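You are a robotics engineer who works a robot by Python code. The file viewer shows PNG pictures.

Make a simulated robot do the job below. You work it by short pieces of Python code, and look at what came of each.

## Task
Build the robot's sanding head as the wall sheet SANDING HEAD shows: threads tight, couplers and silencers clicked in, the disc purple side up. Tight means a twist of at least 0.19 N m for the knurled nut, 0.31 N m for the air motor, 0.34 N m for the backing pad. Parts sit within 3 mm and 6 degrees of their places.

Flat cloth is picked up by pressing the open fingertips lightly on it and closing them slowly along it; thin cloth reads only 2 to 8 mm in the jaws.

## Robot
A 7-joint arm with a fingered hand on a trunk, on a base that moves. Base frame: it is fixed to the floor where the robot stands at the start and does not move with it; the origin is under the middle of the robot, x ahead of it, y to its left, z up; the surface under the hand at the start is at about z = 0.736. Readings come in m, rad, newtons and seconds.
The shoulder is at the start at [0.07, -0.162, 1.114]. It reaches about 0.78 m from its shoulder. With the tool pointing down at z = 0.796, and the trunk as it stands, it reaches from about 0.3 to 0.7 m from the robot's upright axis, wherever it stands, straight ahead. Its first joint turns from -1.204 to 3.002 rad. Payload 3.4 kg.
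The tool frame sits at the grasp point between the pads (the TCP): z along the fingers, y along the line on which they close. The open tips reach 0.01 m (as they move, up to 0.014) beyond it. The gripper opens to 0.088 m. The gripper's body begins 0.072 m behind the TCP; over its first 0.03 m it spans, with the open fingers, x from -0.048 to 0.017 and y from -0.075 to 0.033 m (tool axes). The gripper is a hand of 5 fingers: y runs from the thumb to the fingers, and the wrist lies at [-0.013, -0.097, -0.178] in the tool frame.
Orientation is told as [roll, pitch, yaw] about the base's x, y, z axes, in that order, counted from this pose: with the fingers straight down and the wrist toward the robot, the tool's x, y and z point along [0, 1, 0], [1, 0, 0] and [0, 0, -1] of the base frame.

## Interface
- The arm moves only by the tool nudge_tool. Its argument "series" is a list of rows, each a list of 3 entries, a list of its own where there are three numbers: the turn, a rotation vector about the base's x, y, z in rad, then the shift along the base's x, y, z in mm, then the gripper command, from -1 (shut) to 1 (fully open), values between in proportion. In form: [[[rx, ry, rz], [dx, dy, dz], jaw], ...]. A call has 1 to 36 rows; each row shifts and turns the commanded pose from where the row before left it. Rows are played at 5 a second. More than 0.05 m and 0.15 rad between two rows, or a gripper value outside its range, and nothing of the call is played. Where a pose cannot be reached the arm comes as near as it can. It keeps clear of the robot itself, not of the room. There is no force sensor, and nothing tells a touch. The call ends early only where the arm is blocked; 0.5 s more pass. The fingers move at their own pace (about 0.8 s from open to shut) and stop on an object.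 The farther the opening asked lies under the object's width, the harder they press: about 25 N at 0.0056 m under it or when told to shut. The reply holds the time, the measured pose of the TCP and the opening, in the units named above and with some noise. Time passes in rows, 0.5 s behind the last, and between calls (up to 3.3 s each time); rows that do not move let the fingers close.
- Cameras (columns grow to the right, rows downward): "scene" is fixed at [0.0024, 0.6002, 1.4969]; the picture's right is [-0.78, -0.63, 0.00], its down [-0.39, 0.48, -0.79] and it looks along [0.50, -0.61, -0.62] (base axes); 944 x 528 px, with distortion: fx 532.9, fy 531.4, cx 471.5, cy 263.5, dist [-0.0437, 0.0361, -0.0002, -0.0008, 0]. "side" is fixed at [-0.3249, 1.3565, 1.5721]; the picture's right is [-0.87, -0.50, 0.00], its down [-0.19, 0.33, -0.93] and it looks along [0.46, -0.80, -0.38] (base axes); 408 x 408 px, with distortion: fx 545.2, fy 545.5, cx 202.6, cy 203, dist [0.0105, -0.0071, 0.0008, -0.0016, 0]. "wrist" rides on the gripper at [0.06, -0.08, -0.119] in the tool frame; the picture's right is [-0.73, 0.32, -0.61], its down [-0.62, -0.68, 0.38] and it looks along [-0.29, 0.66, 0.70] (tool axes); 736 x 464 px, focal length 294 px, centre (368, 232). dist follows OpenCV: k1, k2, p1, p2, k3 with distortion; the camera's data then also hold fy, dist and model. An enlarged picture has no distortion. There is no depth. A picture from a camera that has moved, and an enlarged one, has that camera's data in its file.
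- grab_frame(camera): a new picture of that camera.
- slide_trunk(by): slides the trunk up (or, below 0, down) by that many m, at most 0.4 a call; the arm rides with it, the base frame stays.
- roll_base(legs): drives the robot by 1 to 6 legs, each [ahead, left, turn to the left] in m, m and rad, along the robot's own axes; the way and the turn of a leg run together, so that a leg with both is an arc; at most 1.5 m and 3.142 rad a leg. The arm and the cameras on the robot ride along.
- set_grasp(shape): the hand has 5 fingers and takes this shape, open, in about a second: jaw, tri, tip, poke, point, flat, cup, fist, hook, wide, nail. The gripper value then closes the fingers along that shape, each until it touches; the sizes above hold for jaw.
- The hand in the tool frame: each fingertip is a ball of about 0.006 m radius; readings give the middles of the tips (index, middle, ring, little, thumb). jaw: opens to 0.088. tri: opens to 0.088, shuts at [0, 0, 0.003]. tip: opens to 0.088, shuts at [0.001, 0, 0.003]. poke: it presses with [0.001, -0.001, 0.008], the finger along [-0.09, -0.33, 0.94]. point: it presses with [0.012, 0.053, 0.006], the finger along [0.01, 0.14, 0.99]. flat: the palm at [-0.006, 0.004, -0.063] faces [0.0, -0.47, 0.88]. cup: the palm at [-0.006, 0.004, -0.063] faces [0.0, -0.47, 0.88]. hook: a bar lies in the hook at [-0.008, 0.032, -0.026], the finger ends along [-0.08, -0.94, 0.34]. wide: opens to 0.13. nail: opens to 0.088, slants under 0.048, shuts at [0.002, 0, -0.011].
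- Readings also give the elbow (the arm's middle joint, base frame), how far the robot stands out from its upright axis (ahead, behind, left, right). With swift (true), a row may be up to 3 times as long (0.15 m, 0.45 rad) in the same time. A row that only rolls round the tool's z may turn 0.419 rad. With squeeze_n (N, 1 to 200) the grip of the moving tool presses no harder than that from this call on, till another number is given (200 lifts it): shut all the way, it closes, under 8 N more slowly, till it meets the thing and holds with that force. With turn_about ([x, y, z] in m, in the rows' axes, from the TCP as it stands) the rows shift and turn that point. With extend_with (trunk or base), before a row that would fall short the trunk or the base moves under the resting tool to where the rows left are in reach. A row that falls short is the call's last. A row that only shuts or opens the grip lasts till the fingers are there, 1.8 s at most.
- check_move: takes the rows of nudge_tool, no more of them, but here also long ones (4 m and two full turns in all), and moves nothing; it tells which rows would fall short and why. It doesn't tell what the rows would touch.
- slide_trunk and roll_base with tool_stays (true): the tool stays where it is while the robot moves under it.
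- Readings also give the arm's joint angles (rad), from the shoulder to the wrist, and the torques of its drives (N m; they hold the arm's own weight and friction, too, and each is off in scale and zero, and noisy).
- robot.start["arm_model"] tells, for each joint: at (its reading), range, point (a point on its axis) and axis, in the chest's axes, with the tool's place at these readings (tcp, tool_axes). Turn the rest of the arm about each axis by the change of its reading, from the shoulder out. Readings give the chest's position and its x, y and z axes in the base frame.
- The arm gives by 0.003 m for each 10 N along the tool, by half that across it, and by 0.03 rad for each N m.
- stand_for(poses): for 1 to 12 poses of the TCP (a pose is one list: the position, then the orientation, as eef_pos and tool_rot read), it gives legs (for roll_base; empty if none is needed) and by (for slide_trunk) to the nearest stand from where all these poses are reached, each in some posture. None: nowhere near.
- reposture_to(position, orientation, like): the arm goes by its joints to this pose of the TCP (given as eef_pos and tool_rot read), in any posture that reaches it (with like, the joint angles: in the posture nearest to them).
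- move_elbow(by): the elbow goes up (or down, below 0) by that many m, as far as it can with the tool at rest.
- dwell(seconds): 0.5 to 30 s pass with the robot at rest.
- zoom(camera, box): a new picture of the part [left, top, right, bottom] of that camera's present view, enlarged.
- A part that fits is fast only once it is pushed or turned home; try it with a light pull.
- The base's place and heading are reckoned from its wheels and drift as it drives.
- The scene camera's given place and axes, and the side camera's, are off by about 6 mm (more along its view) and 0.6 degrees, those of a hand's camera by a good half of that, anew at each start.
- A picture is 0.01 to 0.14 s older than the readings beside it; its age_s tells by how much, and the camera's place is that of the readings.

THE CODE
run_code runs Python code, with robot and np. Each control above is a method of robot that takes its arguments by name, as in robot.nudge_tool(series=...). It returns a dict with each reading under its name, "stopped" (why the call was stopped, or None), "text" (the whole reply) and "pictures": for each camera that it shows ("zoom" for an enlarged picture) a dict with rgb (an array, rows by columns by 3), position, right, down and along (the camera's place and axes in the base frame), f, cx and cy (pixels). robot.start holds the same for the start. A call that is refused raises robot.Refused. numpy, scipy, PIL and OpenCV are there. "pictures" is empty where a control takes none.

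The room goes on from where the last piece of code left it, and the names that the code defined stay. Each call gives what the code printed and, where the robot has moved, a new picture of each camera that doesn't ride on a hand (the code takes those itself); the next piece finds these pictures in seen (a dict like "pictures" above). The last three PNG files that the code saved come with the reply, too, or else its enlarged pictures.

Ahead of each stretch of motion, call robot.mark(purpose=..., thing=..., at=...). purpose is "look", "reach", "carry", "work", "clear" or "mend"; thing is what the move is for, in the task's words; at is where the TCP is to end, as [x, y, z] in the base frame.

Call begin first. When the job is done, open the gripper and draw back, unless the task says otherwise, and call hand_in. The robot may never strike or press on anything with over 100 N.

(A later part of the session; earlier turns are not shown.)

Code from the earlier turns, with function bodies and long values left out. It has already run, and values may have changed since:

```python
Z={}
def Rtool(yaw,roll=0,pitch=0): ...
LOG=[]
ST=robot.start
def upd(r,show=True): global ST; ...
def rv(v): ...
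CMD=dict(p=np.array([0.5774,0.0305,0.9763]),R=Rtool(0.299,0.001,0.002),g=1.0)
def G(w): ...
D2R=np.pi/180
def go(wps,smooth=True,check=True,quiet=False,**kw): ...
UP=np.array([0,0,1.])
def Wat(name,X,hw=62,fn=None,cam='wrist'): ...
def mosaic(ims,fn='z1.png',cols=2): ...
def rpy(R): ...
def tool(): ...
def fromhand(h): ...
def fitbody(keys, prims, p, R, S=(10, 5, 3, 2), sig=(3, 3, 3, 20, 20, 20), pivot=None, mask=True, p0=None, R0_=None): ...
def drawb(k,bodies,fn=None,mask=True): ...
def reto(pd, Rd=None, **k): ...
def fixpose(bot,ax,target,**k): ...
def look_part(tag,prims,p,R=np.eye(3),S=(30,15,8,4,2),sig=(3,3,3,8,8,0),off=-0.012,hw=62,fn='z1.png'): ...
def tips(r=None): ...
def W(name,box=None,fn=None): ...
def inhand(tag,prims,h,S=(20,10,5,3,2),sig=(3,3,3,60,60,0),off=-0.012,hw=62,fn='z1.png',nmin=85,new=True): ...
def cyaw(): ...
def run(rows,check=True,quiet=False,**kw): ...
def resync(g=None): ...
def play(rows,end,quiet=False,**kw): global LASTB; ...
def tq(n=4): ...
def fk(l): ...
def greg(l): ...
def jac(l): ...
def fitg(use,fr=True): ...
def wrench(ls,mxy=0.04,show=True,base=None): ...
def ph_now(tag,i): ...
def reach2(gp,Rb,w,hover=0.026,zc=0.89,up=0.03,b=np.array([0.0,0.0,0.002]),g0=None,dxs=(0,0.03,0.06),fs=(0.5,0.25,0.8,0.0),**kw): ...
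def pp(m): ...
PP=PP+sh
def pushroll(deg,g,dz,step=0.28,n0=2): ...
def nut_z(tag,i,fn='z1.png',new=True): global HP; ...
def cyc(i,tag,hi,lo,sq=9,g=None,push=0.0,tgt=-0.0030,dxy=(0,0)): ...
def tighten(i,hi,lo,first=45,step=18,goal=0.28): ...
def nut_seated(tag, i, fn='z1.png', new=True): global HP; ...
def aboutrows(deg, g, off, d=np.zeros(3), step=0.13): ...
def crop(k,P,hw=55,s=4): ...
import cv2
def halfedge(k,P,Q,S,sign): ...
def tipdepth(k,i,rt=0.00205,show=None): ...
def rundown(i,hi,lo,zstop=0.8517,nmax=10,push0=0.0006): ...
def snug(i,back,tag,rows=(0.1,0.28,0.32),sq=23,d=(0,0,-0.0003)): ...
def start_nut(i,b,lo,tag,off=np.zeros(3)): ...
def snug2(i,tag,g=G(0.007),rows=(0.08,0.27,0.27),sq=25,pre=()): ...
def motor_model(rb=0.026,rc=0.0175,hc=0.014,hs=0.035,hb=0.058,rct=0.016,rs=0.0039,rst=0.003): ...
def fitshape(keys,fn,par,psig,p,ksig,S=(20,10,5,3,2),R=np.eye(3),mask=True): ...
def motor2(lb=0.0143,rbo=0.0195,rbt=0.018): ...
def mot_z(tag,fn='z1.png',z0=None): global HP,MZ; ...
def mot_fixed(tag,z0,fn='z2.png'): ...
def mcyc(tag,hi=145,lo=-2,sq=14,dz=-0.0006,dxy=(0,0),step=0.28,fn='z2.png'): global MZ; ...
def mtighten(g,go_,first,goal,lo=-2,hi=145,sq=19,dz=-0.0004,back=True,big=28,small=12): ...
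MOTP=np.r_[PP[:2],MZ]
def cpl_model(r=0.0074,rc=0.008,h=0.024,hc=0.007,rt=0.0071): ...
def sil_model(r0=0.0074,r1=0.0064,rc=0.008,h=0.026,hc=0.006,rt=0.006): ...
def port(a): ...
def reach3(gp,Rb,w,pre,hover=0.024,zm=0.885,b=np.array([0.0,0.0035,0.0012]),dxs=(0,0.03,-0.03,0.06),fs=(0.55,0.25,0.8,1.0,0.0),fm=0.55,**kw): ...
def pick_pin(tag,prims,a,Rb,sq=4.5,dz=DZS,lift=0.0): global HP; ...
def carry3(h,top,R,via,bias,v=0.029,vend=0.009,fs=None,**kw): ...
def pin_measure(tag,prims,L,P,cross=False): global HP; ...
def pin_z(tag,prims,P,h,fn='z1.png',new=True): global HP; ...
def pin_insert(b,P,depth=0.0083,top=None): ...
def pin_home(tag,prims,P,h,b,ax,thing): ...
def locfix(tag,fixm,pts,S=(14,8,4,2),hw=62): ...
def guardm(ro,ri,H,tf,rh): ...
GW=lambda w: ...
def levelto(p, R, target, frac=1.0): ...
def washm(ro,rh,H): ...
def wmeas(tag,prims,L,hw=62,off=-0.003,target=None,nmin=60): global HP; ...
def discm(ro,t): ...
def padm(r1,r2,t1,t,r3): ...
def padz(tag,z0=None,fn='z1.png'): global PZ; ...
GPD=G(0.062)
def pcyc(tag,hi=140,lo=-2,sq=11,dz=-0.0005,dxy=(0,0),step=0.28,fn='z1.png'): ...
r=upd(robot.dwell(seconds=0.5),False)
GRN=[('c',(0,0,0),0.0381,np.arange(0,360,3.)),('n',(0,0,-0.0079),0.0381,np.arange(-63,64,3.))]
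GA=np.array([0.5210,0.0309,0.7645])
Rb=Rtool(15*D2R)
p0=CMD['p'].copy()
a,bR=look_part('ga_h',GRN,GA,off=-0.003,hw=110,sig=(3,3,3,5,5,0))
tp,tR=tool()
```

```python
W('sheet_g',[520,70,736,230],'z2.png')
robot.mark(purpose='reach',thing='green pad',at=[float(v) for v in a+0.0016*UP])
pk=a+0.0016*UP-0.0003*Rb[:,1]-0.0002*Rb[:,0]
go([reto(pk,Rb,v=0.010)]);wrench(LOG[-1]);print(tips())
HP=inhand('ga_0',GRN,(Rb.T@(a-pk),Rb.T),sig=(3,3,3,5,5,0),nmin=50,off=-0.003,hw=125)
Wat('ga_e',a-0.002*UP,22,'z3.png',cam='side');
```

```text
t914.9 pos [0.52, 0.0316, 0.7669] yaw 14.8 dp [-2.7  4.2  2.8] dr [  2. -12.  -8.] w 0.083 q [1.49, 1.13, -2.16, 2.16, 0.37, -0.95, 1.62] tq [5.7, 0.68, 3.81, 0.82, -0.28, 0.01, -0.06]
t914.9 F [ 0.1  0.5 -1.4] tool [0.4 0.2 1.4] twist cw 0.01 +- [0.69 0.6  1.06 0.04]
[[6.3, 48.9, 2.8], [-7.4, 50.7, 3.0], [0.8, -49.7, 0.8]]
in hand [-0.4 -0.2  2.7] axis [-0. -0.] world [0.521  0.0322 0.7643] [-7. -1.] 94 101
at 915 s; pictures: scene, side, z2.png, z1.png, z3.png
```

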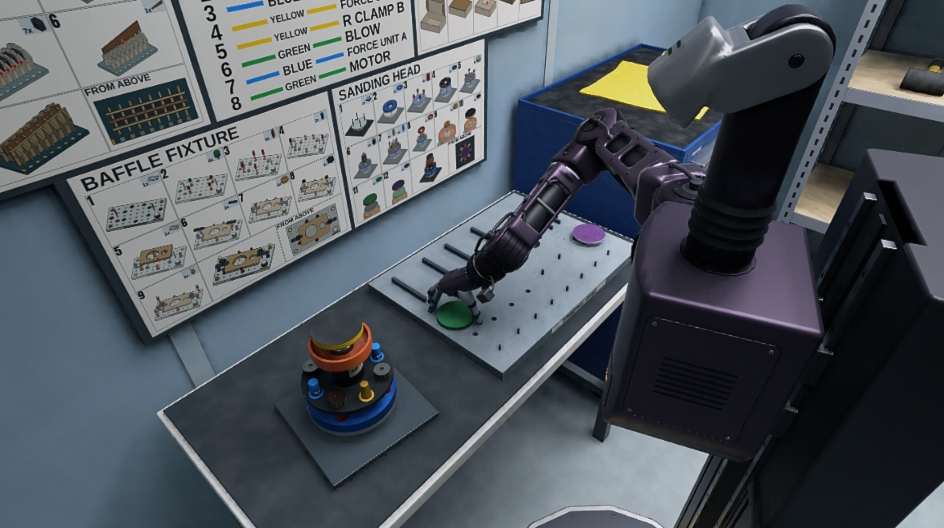

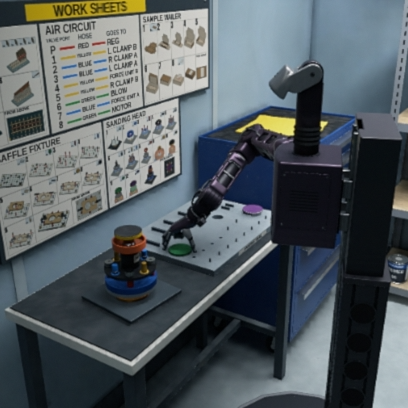

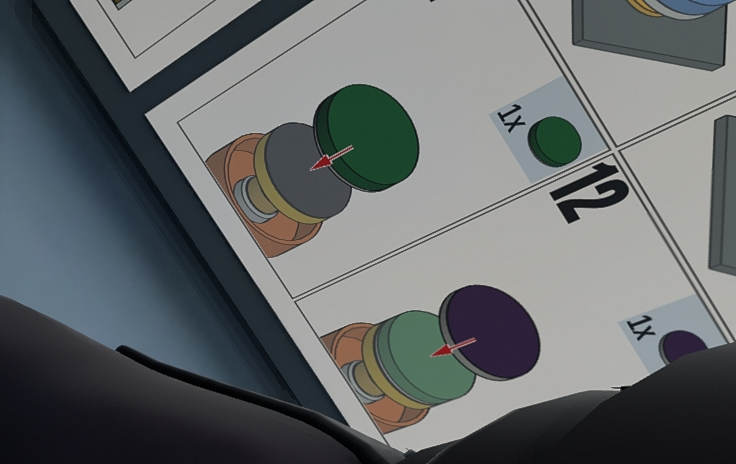

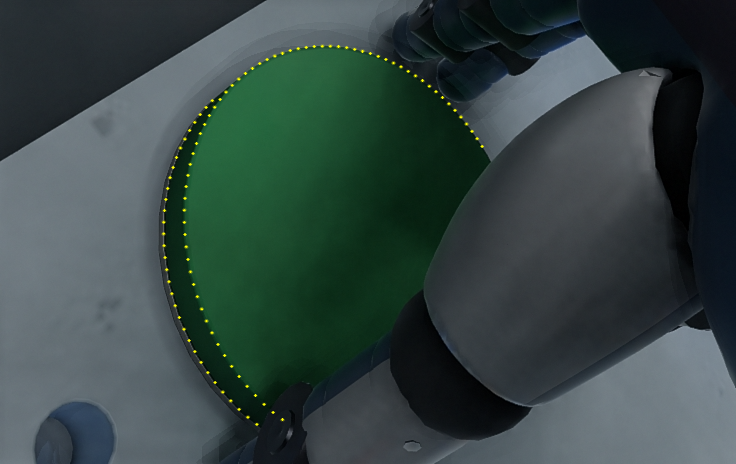

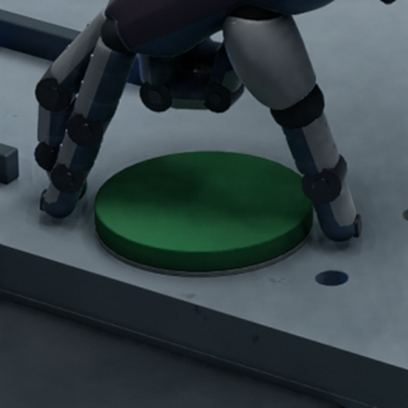

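```python
go([dict(p=CMD['p']-0.0008*UP,g=G(0.078),n=1),dict(g=G(0.063),n=1)],smooth=False,squeeze_n=7);wrench(LOG[-1]);print(tips())
HP=inhand('ga_1',GRN,HP,sig=(3,3,3,20,20,0),nmin=50,off=-0.003,hw=125,fn='z2.png')
if abs(HP[0][0])<0.0025 and 0.064<ST['width']<0.078:
    robot.mark(purpose='carry',thing='green pad',at=[float(v) for v in np.r_[PP[:2],0.953]])
    go([dict(p=CMD['p']+0.016*UP,v=0.008)]);wrench(LOG[-1]);print(tips())
    HP=inhand('ga_2',GRN,HP,nmin=50,off=-0.003,hw=125)
Wat('ga_e',fromhand(HP)[0]-0.002*UP,22,'z3.png',cam='side');
```

```text
t916.0 pos [0.521, 0.0318, 0.7681] yaw 15.0 dp [-1.7  4.4  4.8] dr [  3. -10.  -4.] w 0.0773 q [1.49, 1.14, -2.16, 2.16, 0.37, -0.94, 1.61] tq [4.61, 1.04, 2.55, 0.7, 0.05, 0.02, -0.04]
t916.0 F [-0.3  0.5 -4.9] tool [ 0.6 -0.2  4.9] twist cw 0.06 +- [0.69 0.61 1.07 0.04]
[[6.7, 44.5, 3.6], [-6.9, 46.0, 3.1], [0.1, -39.4, 2.7]]
in hand [-1.1  3.7  1.4] axis [7. 7.] world [0.5257 0.0325 0.7661] [-13. -12.] 68 86
t917.0 pos [0.5211, 0.0315, 0.7826] yaw 15.1 dp [-1.6  4.1  3.3] dr [ 5. -5. -3.] w 0.0694 q [1.54, 1.16, -2.15, 2.19, 0.43, -0.96, 1.57] tq [6.3, 0.49, 4.4, 0.61, -0.24, -0.06, -0.1]
t917.0 F [-0.7 -0.7  1.2] tool [-0.5 -0.8 -1.2] twist cw -0.01 +- [0.68 0.6  1.02 0.04]
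[[8.3, 42.3, 3.7], [-7.7, 42.9, 2.7], [-1.1, -40.6, 2.1]]
in hand [-1.   2.9  0.3] axis [33. -7.] world [0.5251 0.0316 0.7821] [ 15. -33.] 81 84
at 917 s; pictures: scene, side, z2.png, z1.png, z3.png
```

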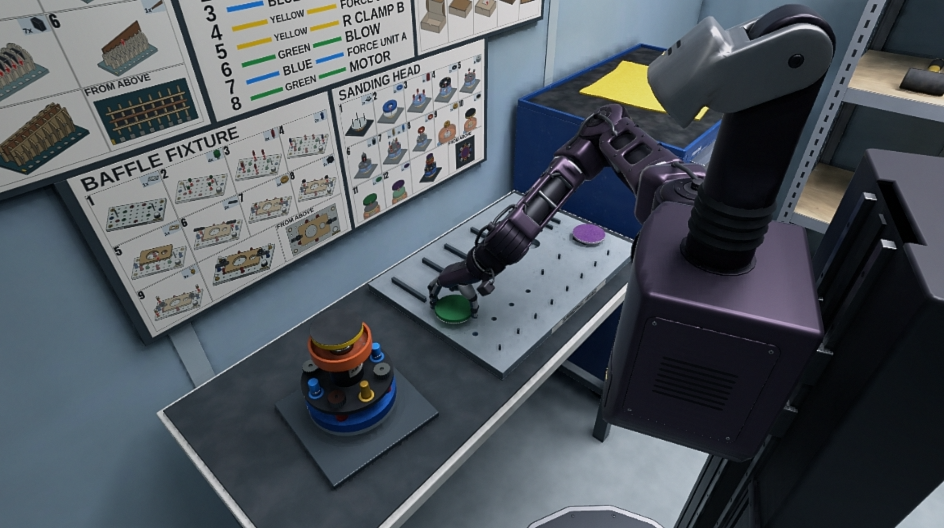

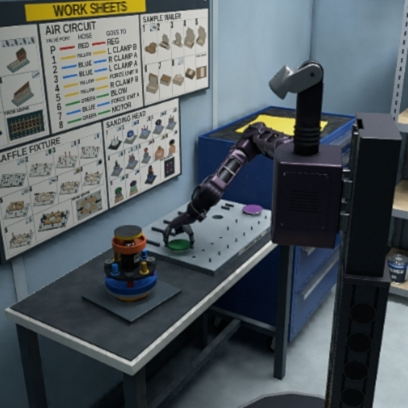

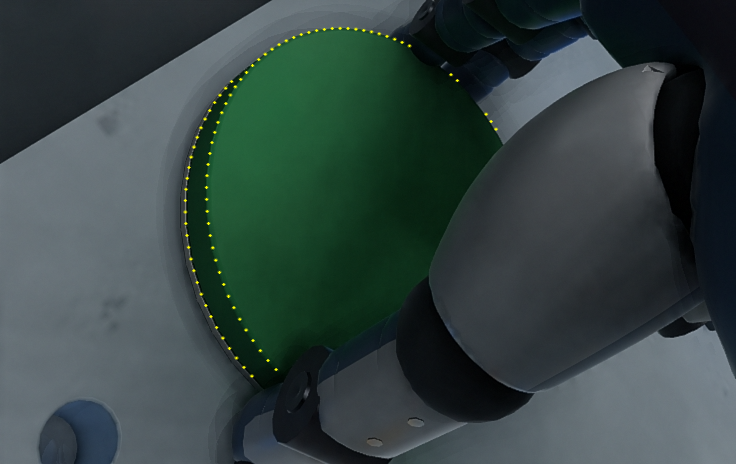

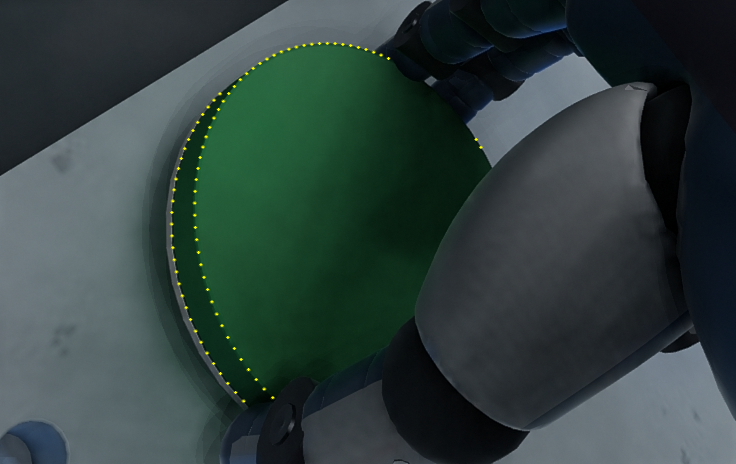

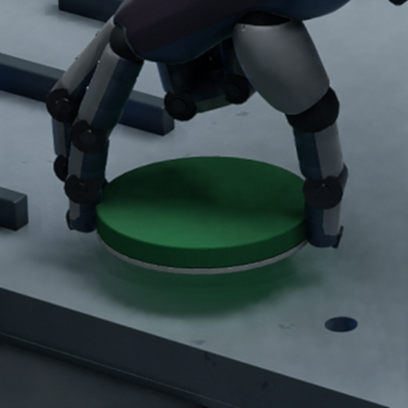

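```python
HP=inhand('ga_3',GRN,HP,nmin=50,off=-0.003,hw=125,fn=None)
PTOP=np.r_[PP[:2],0.9412]
Rg=Rtool(35*D2R);ax=(Rg@HP[1])[:,2];Rg=rv(np.cross(ax,UP)*0.8)@Rg
carry3(HP,PTOP+0.0155*UP,Rg,[CMD['p']+[-0.002,0.004,0.03],[0.515,0.115,0.935],[0.516,0.21,0.974]],np.array([0.0008,0.0055,0.002]))
print(tips());wrench(LOG[-1])
p,R,b,b2=wmeas('ga_4',GRN,0.010,hw=125,nmin=50,target=PTOP)
```

```text
in hand [-0.9  2.7  0.1] axis [ 31. -10.] world [0.5249 0.0316 0.7824] [ 16. -31.] 81 85
path 1.0 21
t921.7 pos [0.5137, 0.2947, 0.9585] yaw 34.8 dp [-1.   3.6  3.8] dr [ 2. -1. -4.] w 0.0731 q [1.9, 0.42, -1.9, 1.94, 1.11, -1.11, 1.38] tq [8.86, -0.64, 5.06, -1.76, -0.36, 0.16, -0.1]
[[7.0, 44.6, 3.8], [-7.5, 44.5, 4.1], [-0.4, -40.2, 3.0]]
t921.7 F [ 0.5  0.7 -0.9] tool [0.4 0.8 0.9] twist cw -0.04 +- [0.43 0.59 0.6  0.04]
in hand [-1.5  4.   1.7] axis [-34.   0.] world [0.5166 0.2961 0.9574] [-40.  39.] 72 82
cam fix [ 2.3  0.7 -1.1  0.7 -1.   4.5] 0.71 574 [0.32 0.23 0.11 1.74 2.7  0.76]
wrist: bottom off [ 0.9 -1.   5.1] [-41.  38.]
fixed: bottom off [-1.2 -0.6  7.2] [-29.  39.] 0.91 245
at 922 s; pictures: scene, side, z1.png
```

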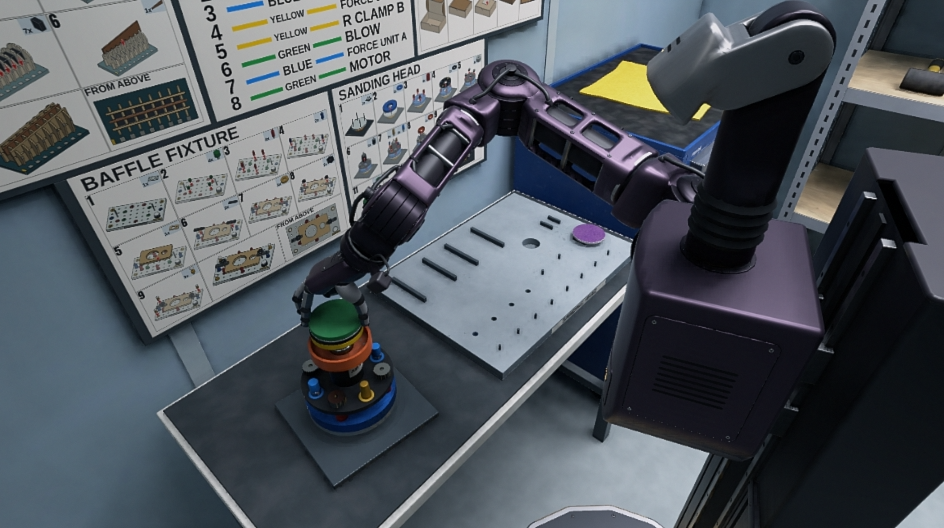

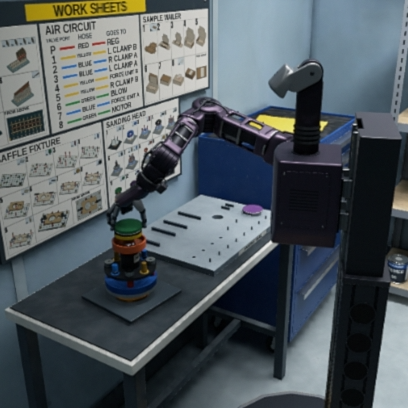

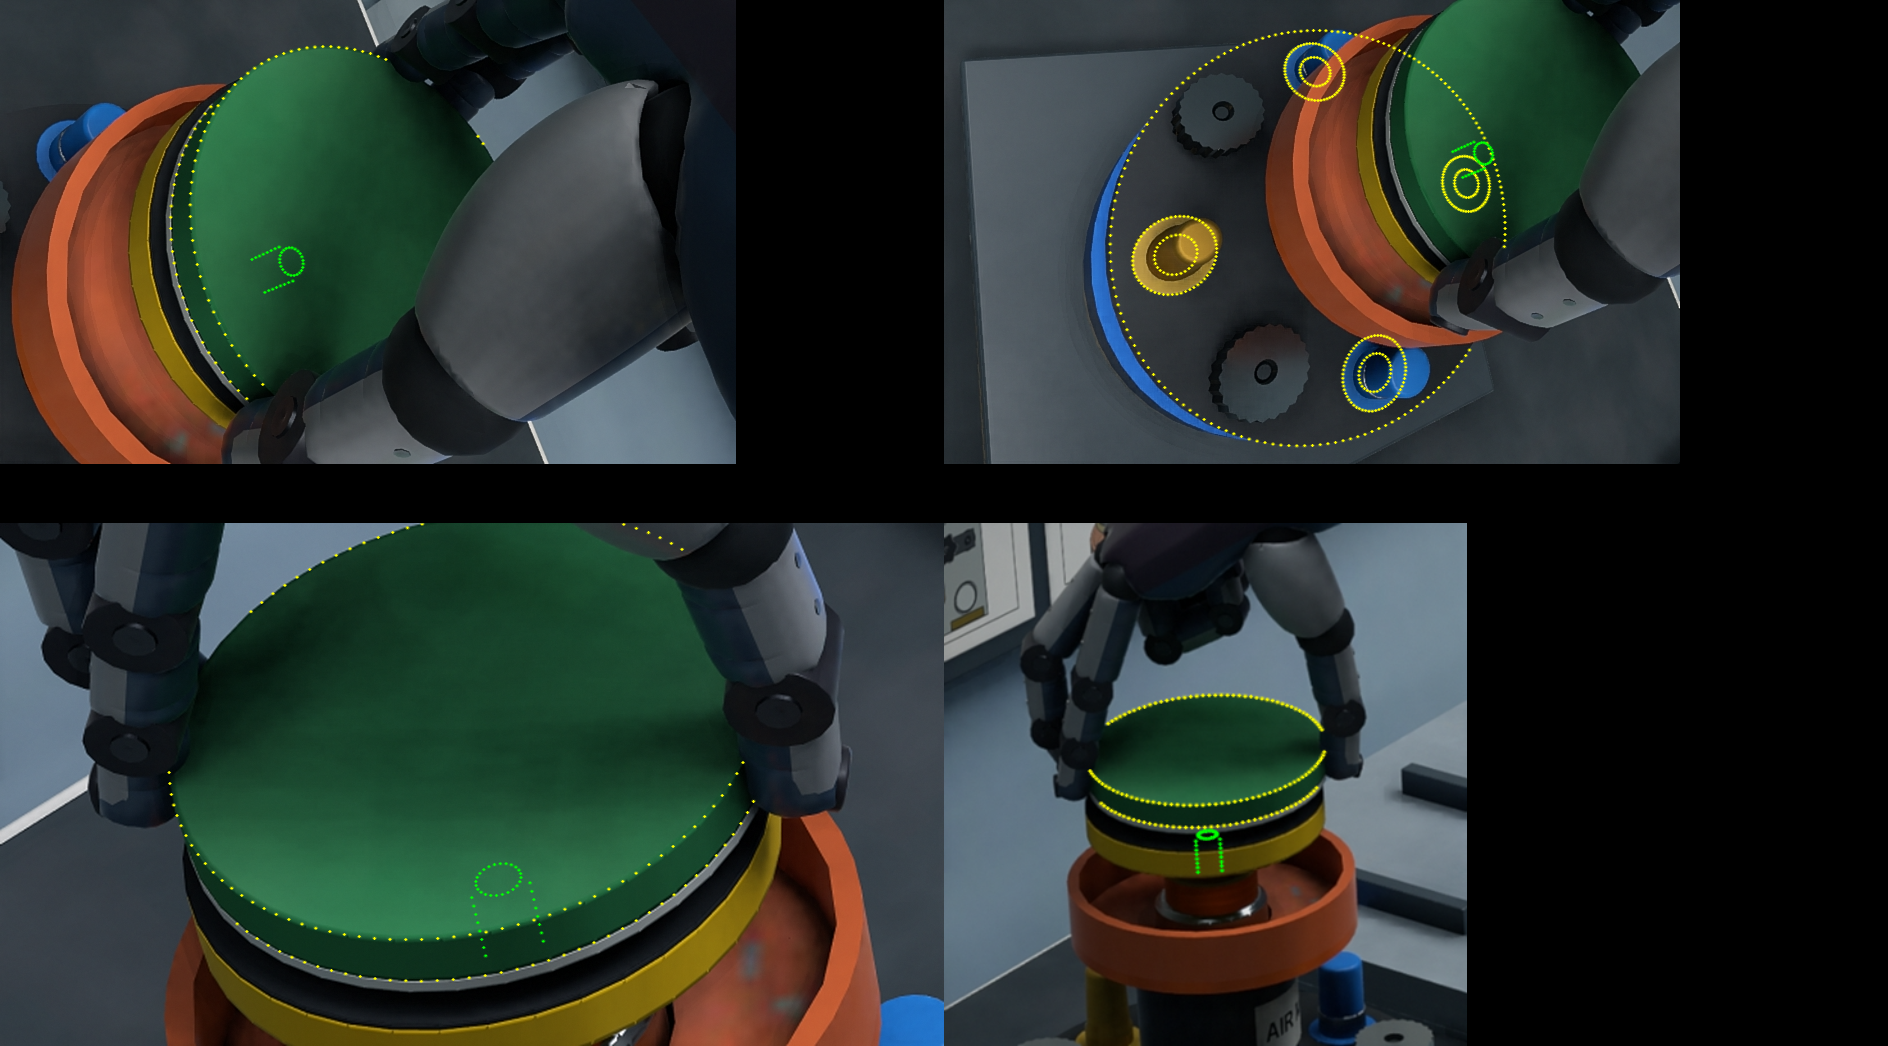

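```python
f=fixpose(PTOP+np.array([-0.0006,-0.0012,0.007]),[-0.032,0.039,1],PTOP+0.002*UP)
go([dict(p=f['p'],R=f['R'],n=2)],smooth=False);wrench(LOG[-1])
def topfit(tag,prims,z0,L,base,fn='z1.png',sig=(1.5,1.5,2,30,30,0)):
    P=np.r_[PP[:2],z0]
    for cam,k,w_ in (('scene',tag+'s',48),('side',tag+'d',26)): Wat(k,P-0.010*UP,w_,cam=cam);Z[k]['hs']=len(LOG)-1
    p2,R2,inf=fitbody([tag+'s',tag+'d'],prims,P+np.array([-0.0007,0.0008,0]),np.eye(3),S=(14,8,4,2),sig=sig)
    e=(p2-P)*1000+[0.6,-0.7,0];print('top %.4f'%p2[2],'gap %.2f'%((p2[2]-L-base)*1000),'xy',np.round(e[:2],1),'tilt',np.round(R2[:2,2]*1000),inf['q'],inf['n'])
    if fn: mosaic([drawb(tag+'s',[(prims,p2,R2)]),cv2.resize(Z[tag+'d']['rgb'],(523,523),interpolation=cv2.INTER_CUBIC)],fn)
    return e,p2,R2
e,p2,R2=topfit('ga_5',GRN,0.9532,0.010,0.9412)
```

```text
t922.4 pos [0.5136, 0.2962, 0.9519] yaw 34.7 dp [-2.   4.1  2.3] dr [-0. -2. -5.] w 0.0732 q [1.88, 0.44, -1.89, 1.94, 1.11, -1.07, 1.38] tq [9.21, 0.5, 5.36, -1.49, -0.29, 0.21, -0.09]
t922.4 F [-0.2  0.2  0.1] tool [ 0.3 -0.1 -0.1] twist cw -0.03 +- [0.43 0.61 0.6  0.04]
top 0.9527 gap 1.48 xy [0.2 0. ] tilt [-2.  8.] 0.91 264
at 922 s; pictures: scene, side, z1.png
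```

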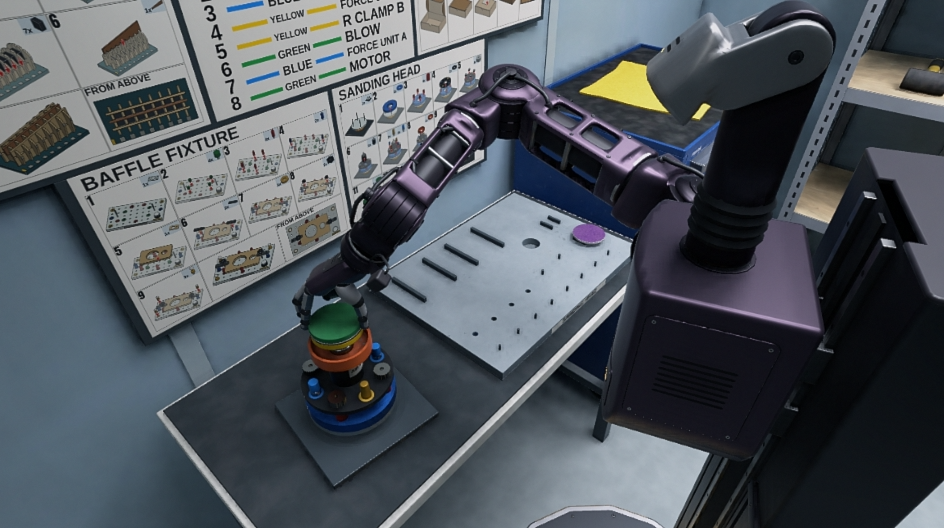

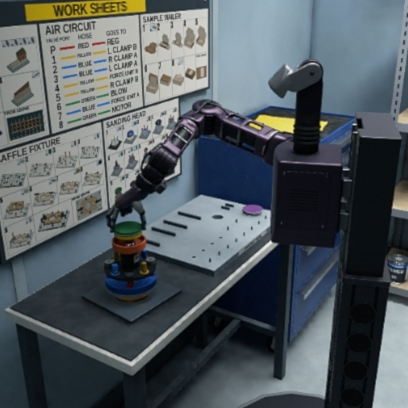

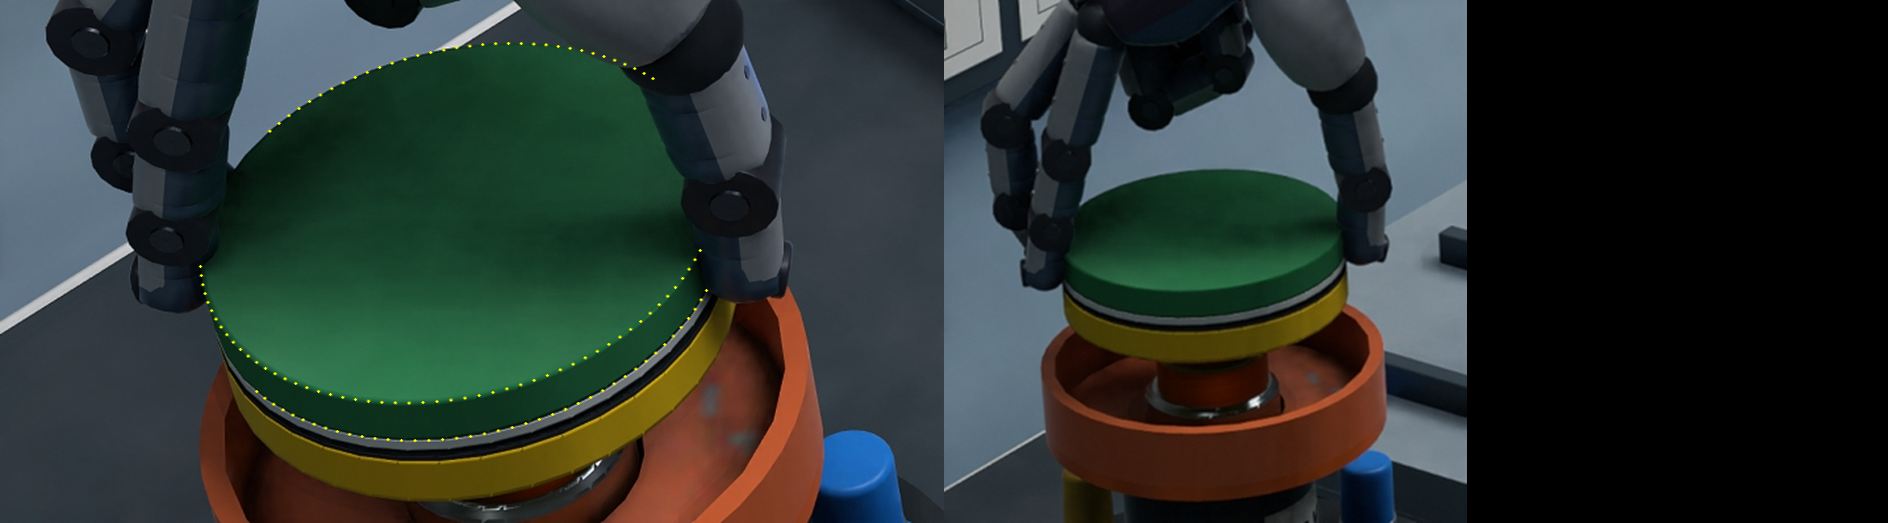

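```python
robot.mark(purpose='work',thing='green pad',at=[float(v) for v in np.r_[PP[:2],0.951]])
go([dict(p=CMD['p']-0.002*UP,n=1),dict(p=CMD['p']-0.0068*UP,n=2)],smooth=False,squeeze_n=10);wrench(LOG[-1]);print(tips())
e,p2,R2=topfit('ga_6',GRN,0.9512,0.010,0.9412)
HP=inhand('ga_6',GRN,HP,nmin=50,off=-0.003,hw=125,fn=None)
```

```text
t923.2 pos [0.5123, 0.2959, 0.9505] yaw 34.7 dp [-3.3  3.8  7.7] dr [ 3. -6. -5.] w 0.0704 q [1.87, 0.44, -1.89, 1.94, 1.09, -1.07, 1.39] tq [6.51, -0.47, 2.47, -0.76, 0.12, -0.08, -0.09]
t923.2 F [ 0.8  0.7 -7.9] tool [-0.1  0.9  7.9] twist cw 0.03 +- [0.43 0.61 0.61 0.04]
[[7.2, 44.2, 3.5], [-7.5, 44.5, 4.1], [-0.7, -39.1, 2.7]]
top 0.9513 gap 0.11 xy [-0.6  0.1] tilt [-4. -3.] 0.89 257
in hand [-1.9  4.1  0.5] axis [-24.   7.] world [0.5181 0.2977 0.9502] [-15. -13.] 78 84
at 923 s; pictures: scene, side, z1.png
```

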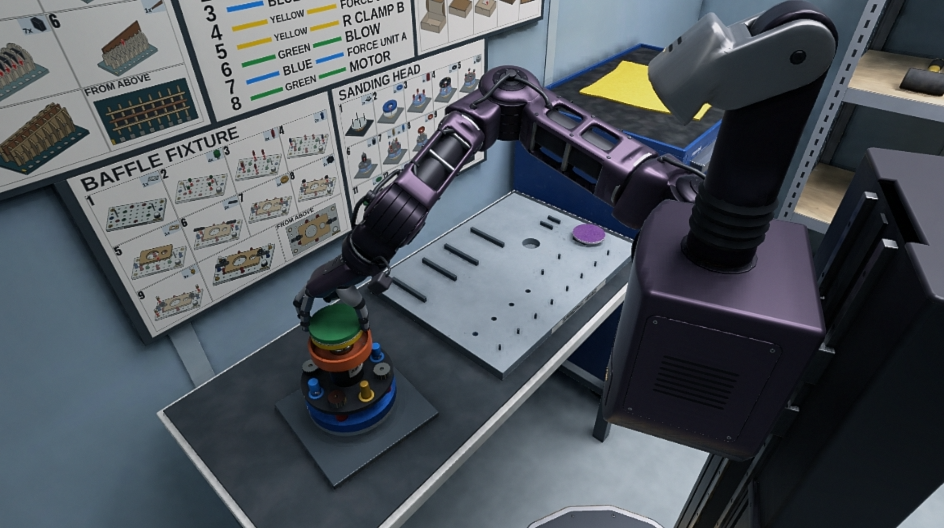

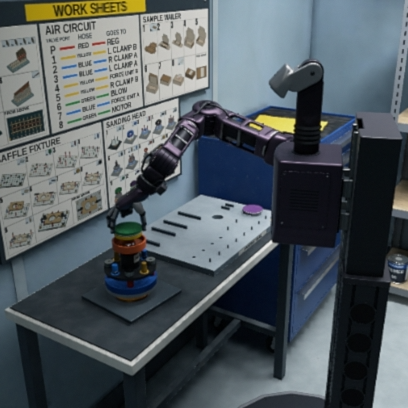

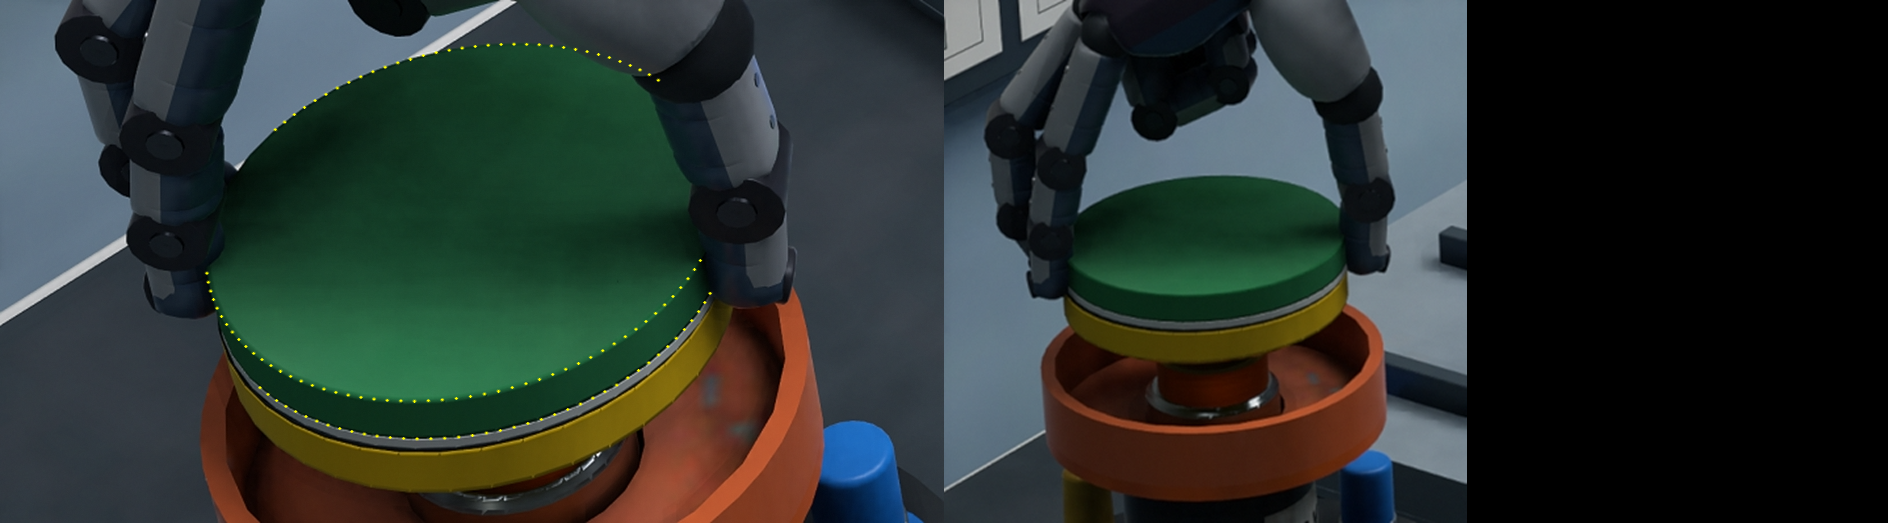

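```python
go([dict(p=CMD['p']+np.array([0.0003,0,0.0070]),n=2)],smooth=False);wrench(LOG[-1]);print(tips())
e,p2,R2=topfit('ga_7',GRN,0.9518,0.010,0.9412)
```

```text
t924.1 pos [0.5131, 0.2963, 0.9525] yaw 34.7 dp [-2.8  4.2  2.7] dr [-1. -1. -5.] w 0.0704 q [1.87, 0.44, -1.88, 1.94, 1.11, -1.07, 1.38] tq [9.44, 0.7, 5.42, -1.38, -0.32, 0.13, -0.07]
t924.1 F [-0.3 -0.3  0.7] tool [-0.1 -0.4 -0.7] twist cw 0.00 +- [0.43 0.61 0.6  0.04]
[[7.2, 44.2, 3.5], [-7.5, 44.5, 4.1], [-0.7, -39.1, 2.7]]
top 0.9519 gap 0.70 xy [0.6 0.3] tilt [1. 7.] 0.62 206
at 924 s; pictures: scene, side, z1.png
```

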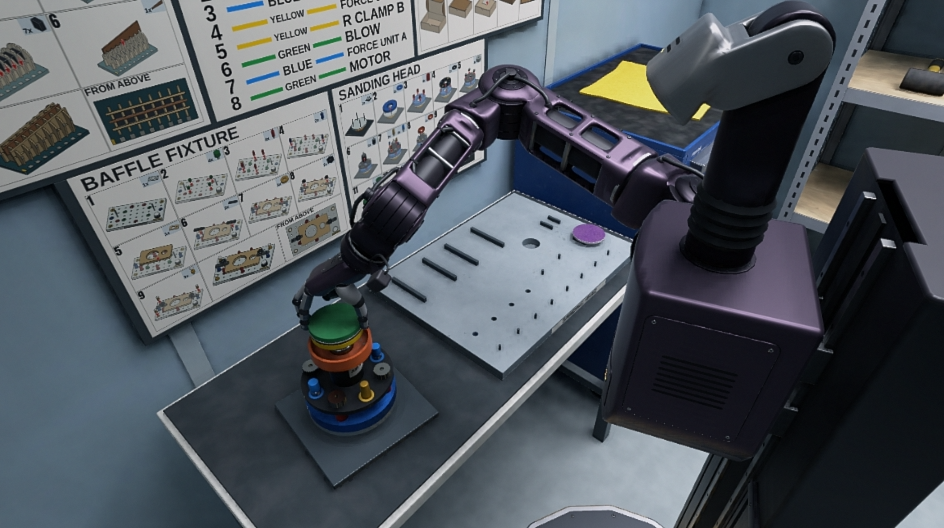

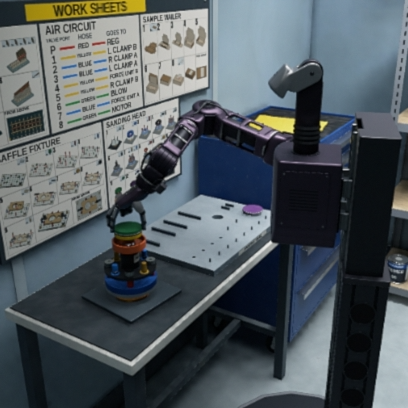

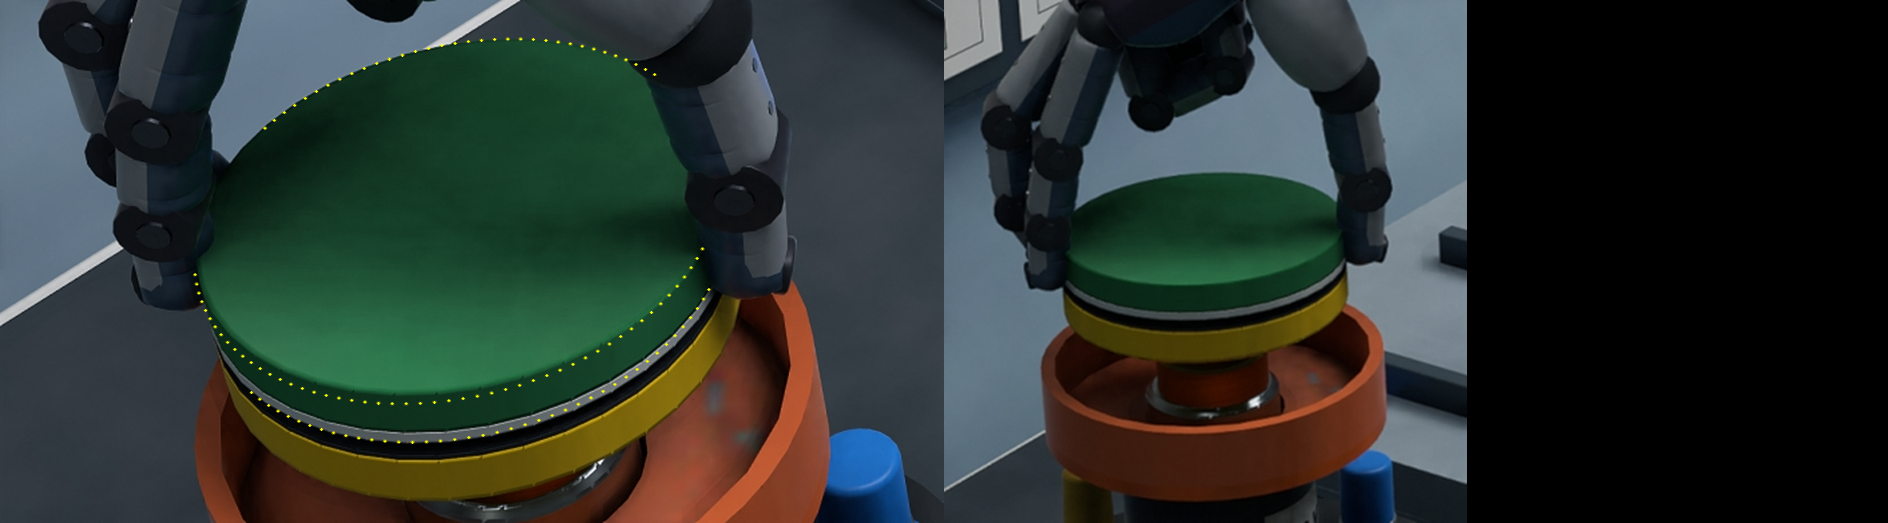

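```python
e,p2,R2=topfit('ga_7',GRN,0.9532,0.010,0.9412,fn=None)
d=-np.r_[e[:2],0]*1e-3*0.7+np.array([0.0002,0,0])
go([dict(p=CMD['p']+d-0.0025*UP,n=1),dict(p=CMD['p']+d+[0.0005,0,0]-0.0120*UP,n=2)],smooth=False,squeeze_n=15);wrench(LOG[-1]);print(tips())
e,p2,R2=topfit('ga_8',GRN,0.9512,0.010,0.9412)
```

```text
top 0.9530 gap 1.84 xy [ 0. -0.] tilt [ 12. -24.] 0.93 258
t925.1 pos [0.5136, 0.2967, 0.9479] yaw 34.7 dp [-2.9  4.6 10.1] dr [  6. -11.  -5.] w 0.0656 q [1.88, 0.44, -1.91, 1.93, 1.1, -1.05, 1.39] tq [4.95, -1.87, 0.05, -0.31, 0.54, -0.29, -0.17]
t925.1 F [  1.1   0.2 -13.7] tool [-0.8  0.9 13.7] twist cw 0.01 +- [0.43 0.62 0.61 0.04]
[[6.7, 42.4, 3.3], [-7.6, 44.0, 3.0], [1.3, -38.3, 2.2]]
top 0.9512 gap 0.01 xy [0.4 0.5] tilt [-4. -1.] 0.94 251
at 925 s; pictures: scene, side, z1.png
```

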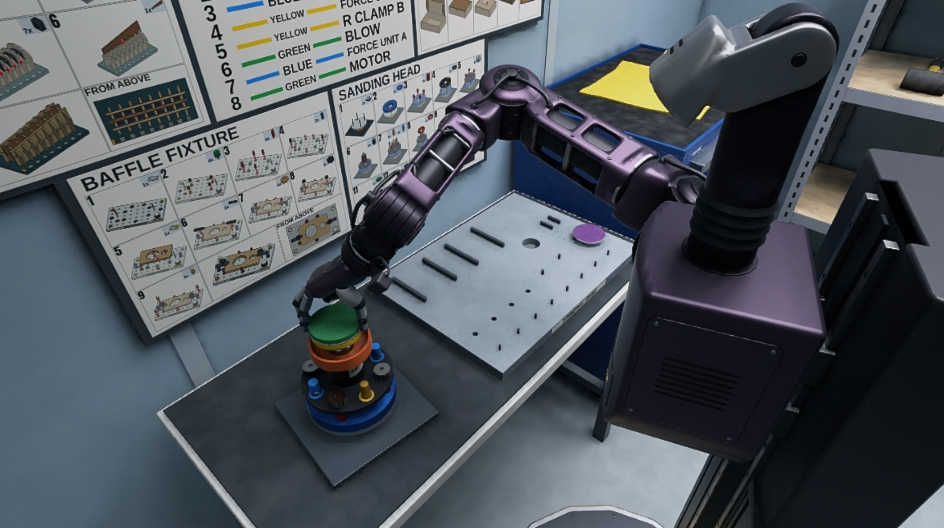

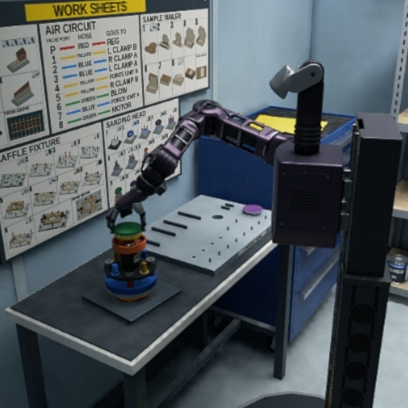

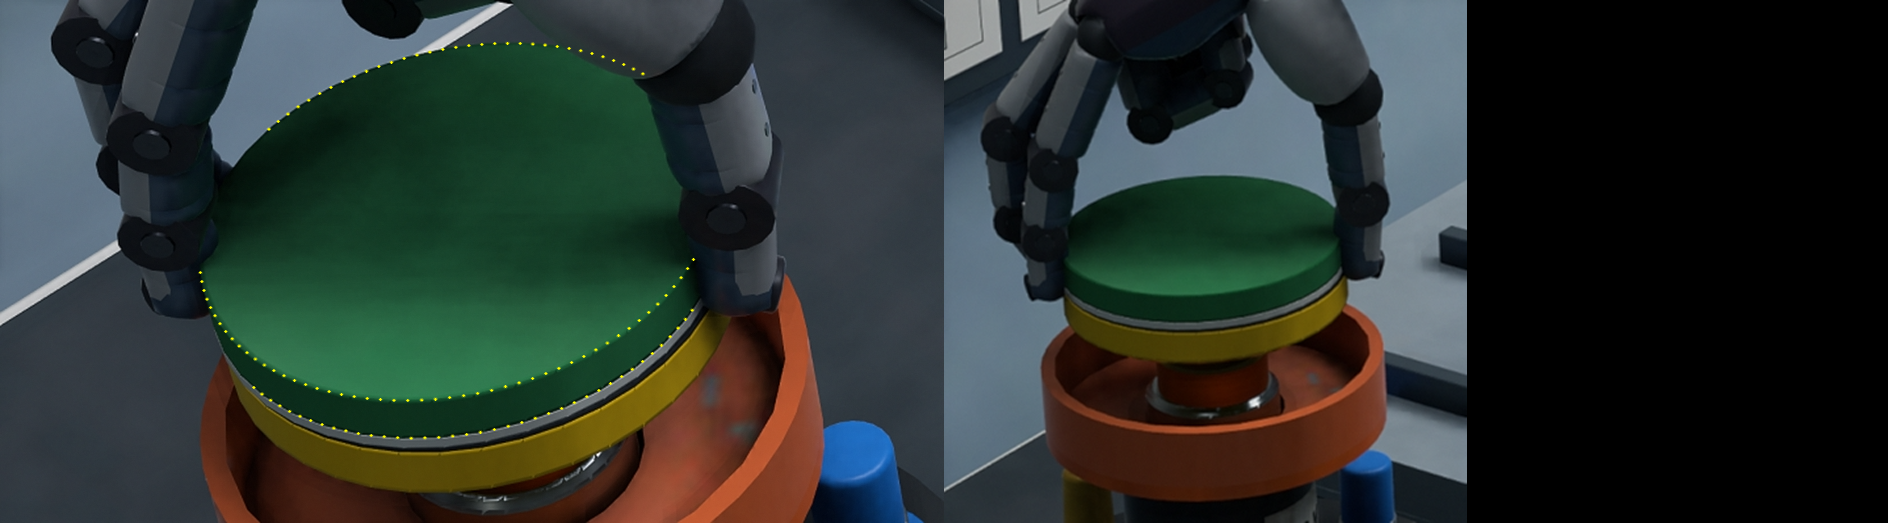

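```python
go([dict(p=CMD['p']+np.array([-0.0005,-0.0002,0.0096]),n=2)],smooth=False,squeeze_n=9);wrench(LOG[-1]);print(tips())
e,p2,R2=topfit('ga_9',GRN,0.9522,0.010,0.9412)
```

```text
t926.0 pos [0.5135, 0.2961, 0.951] yaw 34.7 dp [-2.5  4.2  3.6] dr [ 1. -1. -6.] w 0.0697 q [1.88, 0.44, -1.9, 1.94, 1.11, -1.06, 1.39] tq [8.86, 0.3, 5.1, -1.24, -0.33, -0.05, -0.13]
t926.0 F [-0.  -0.8 -0. ] tool [-0.6 -0.5  0. ] twist cw -0.04 +- [0.43 0.61 0.61 0.04]
[[6.5, 43.2, 3.2], [-6.8, 44.7, 2.7], [-0.4, -39.1, 2.7]]
top 0.9512 gap -0.01 xy [0.5 0.4] tilt [-2. -1.] 0.96 258
at 926 s; pictures: scene, side, z1.png
```

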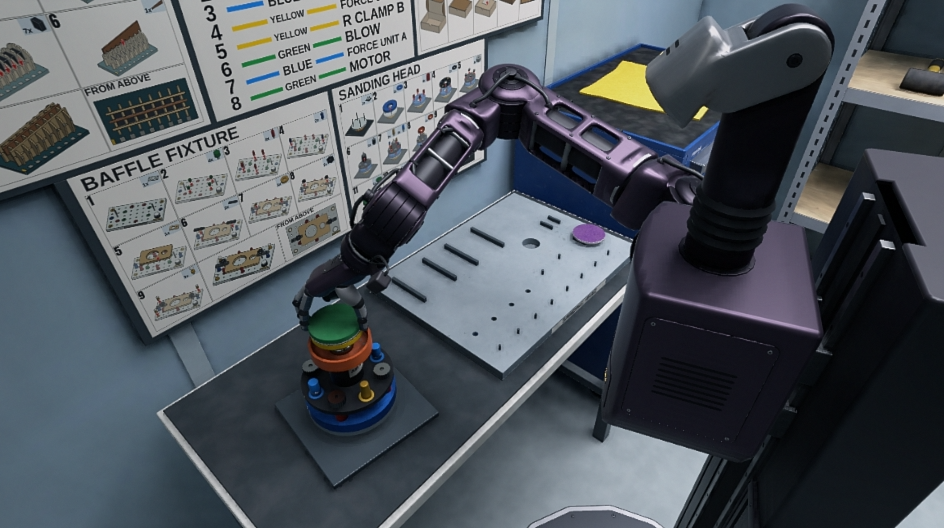

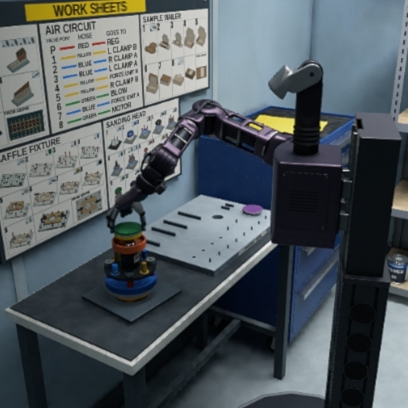

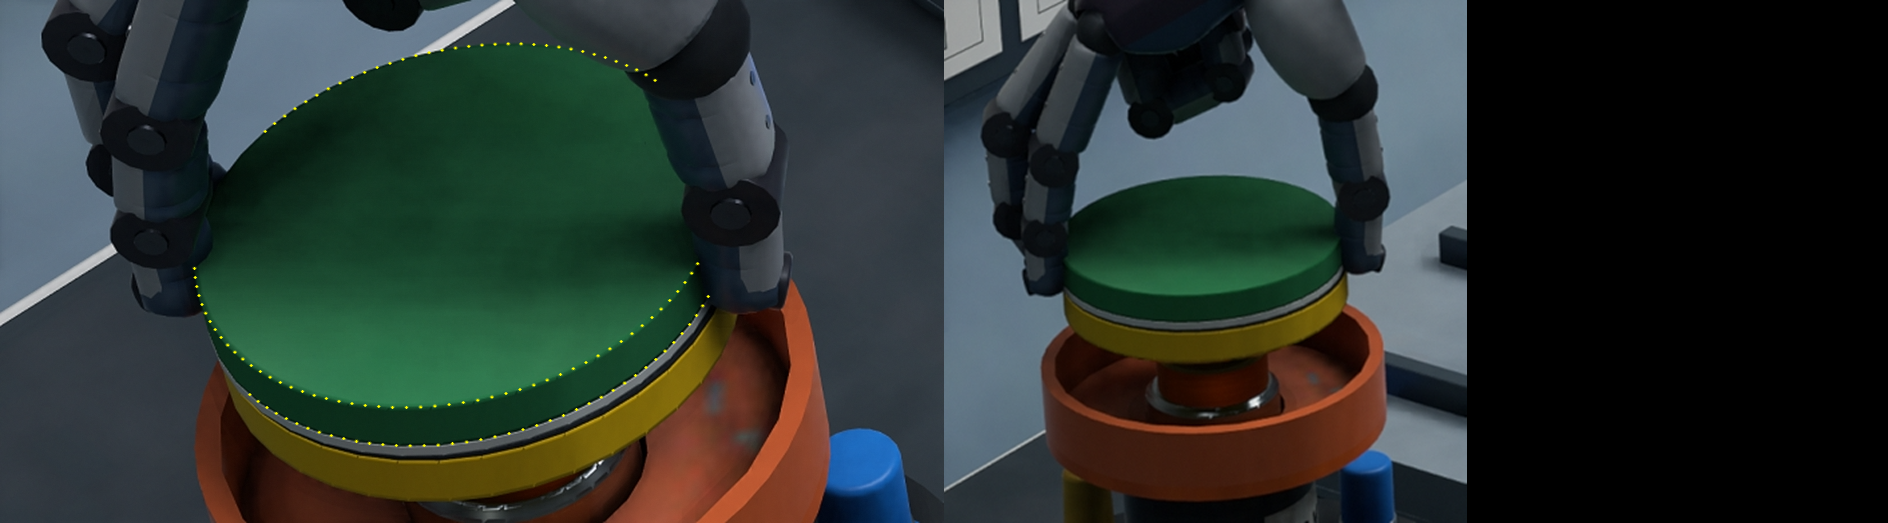

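```python
go([dict(p=CMD['p']+np.array([0,0,0.002]),n=1)],smooth=False);wrench(LOG[-1]);print(tips())
e,p2,R2=topfit('ga_10',GRN,0.9525,0.010,0.9412)
```

```text
t926.7 pos [0.5145, 0.2965, 0.9526] yaw 34.7 dp [-1.5  4.6  3.2] dr [-1. -0. -6.] w 0.0696 q [1.89, 0.44, -1.9, 1.94, 1.12, -1.06, 1.38] tq [9.4, -0.72, 5.32, -1.67, -0.28, 0.07, -0.1]
t926.7 F [-0.2 -0.5  0.5] tool [-0.3 -0.4 -0.5] twist cw -0.02 +- [0.43 0.61 0.61 0.04]
[[6.5, 43.2, 3.2], [-6.8, 44.7, 2.7], [-0.4, -39.1, 2.7]]
top 0.9523 gap 1.08 xy [ 0.2 -0.3] tilt [-10.  -7.] 0.67 195
at 927 s; pictures: scene, side, z1.png
```

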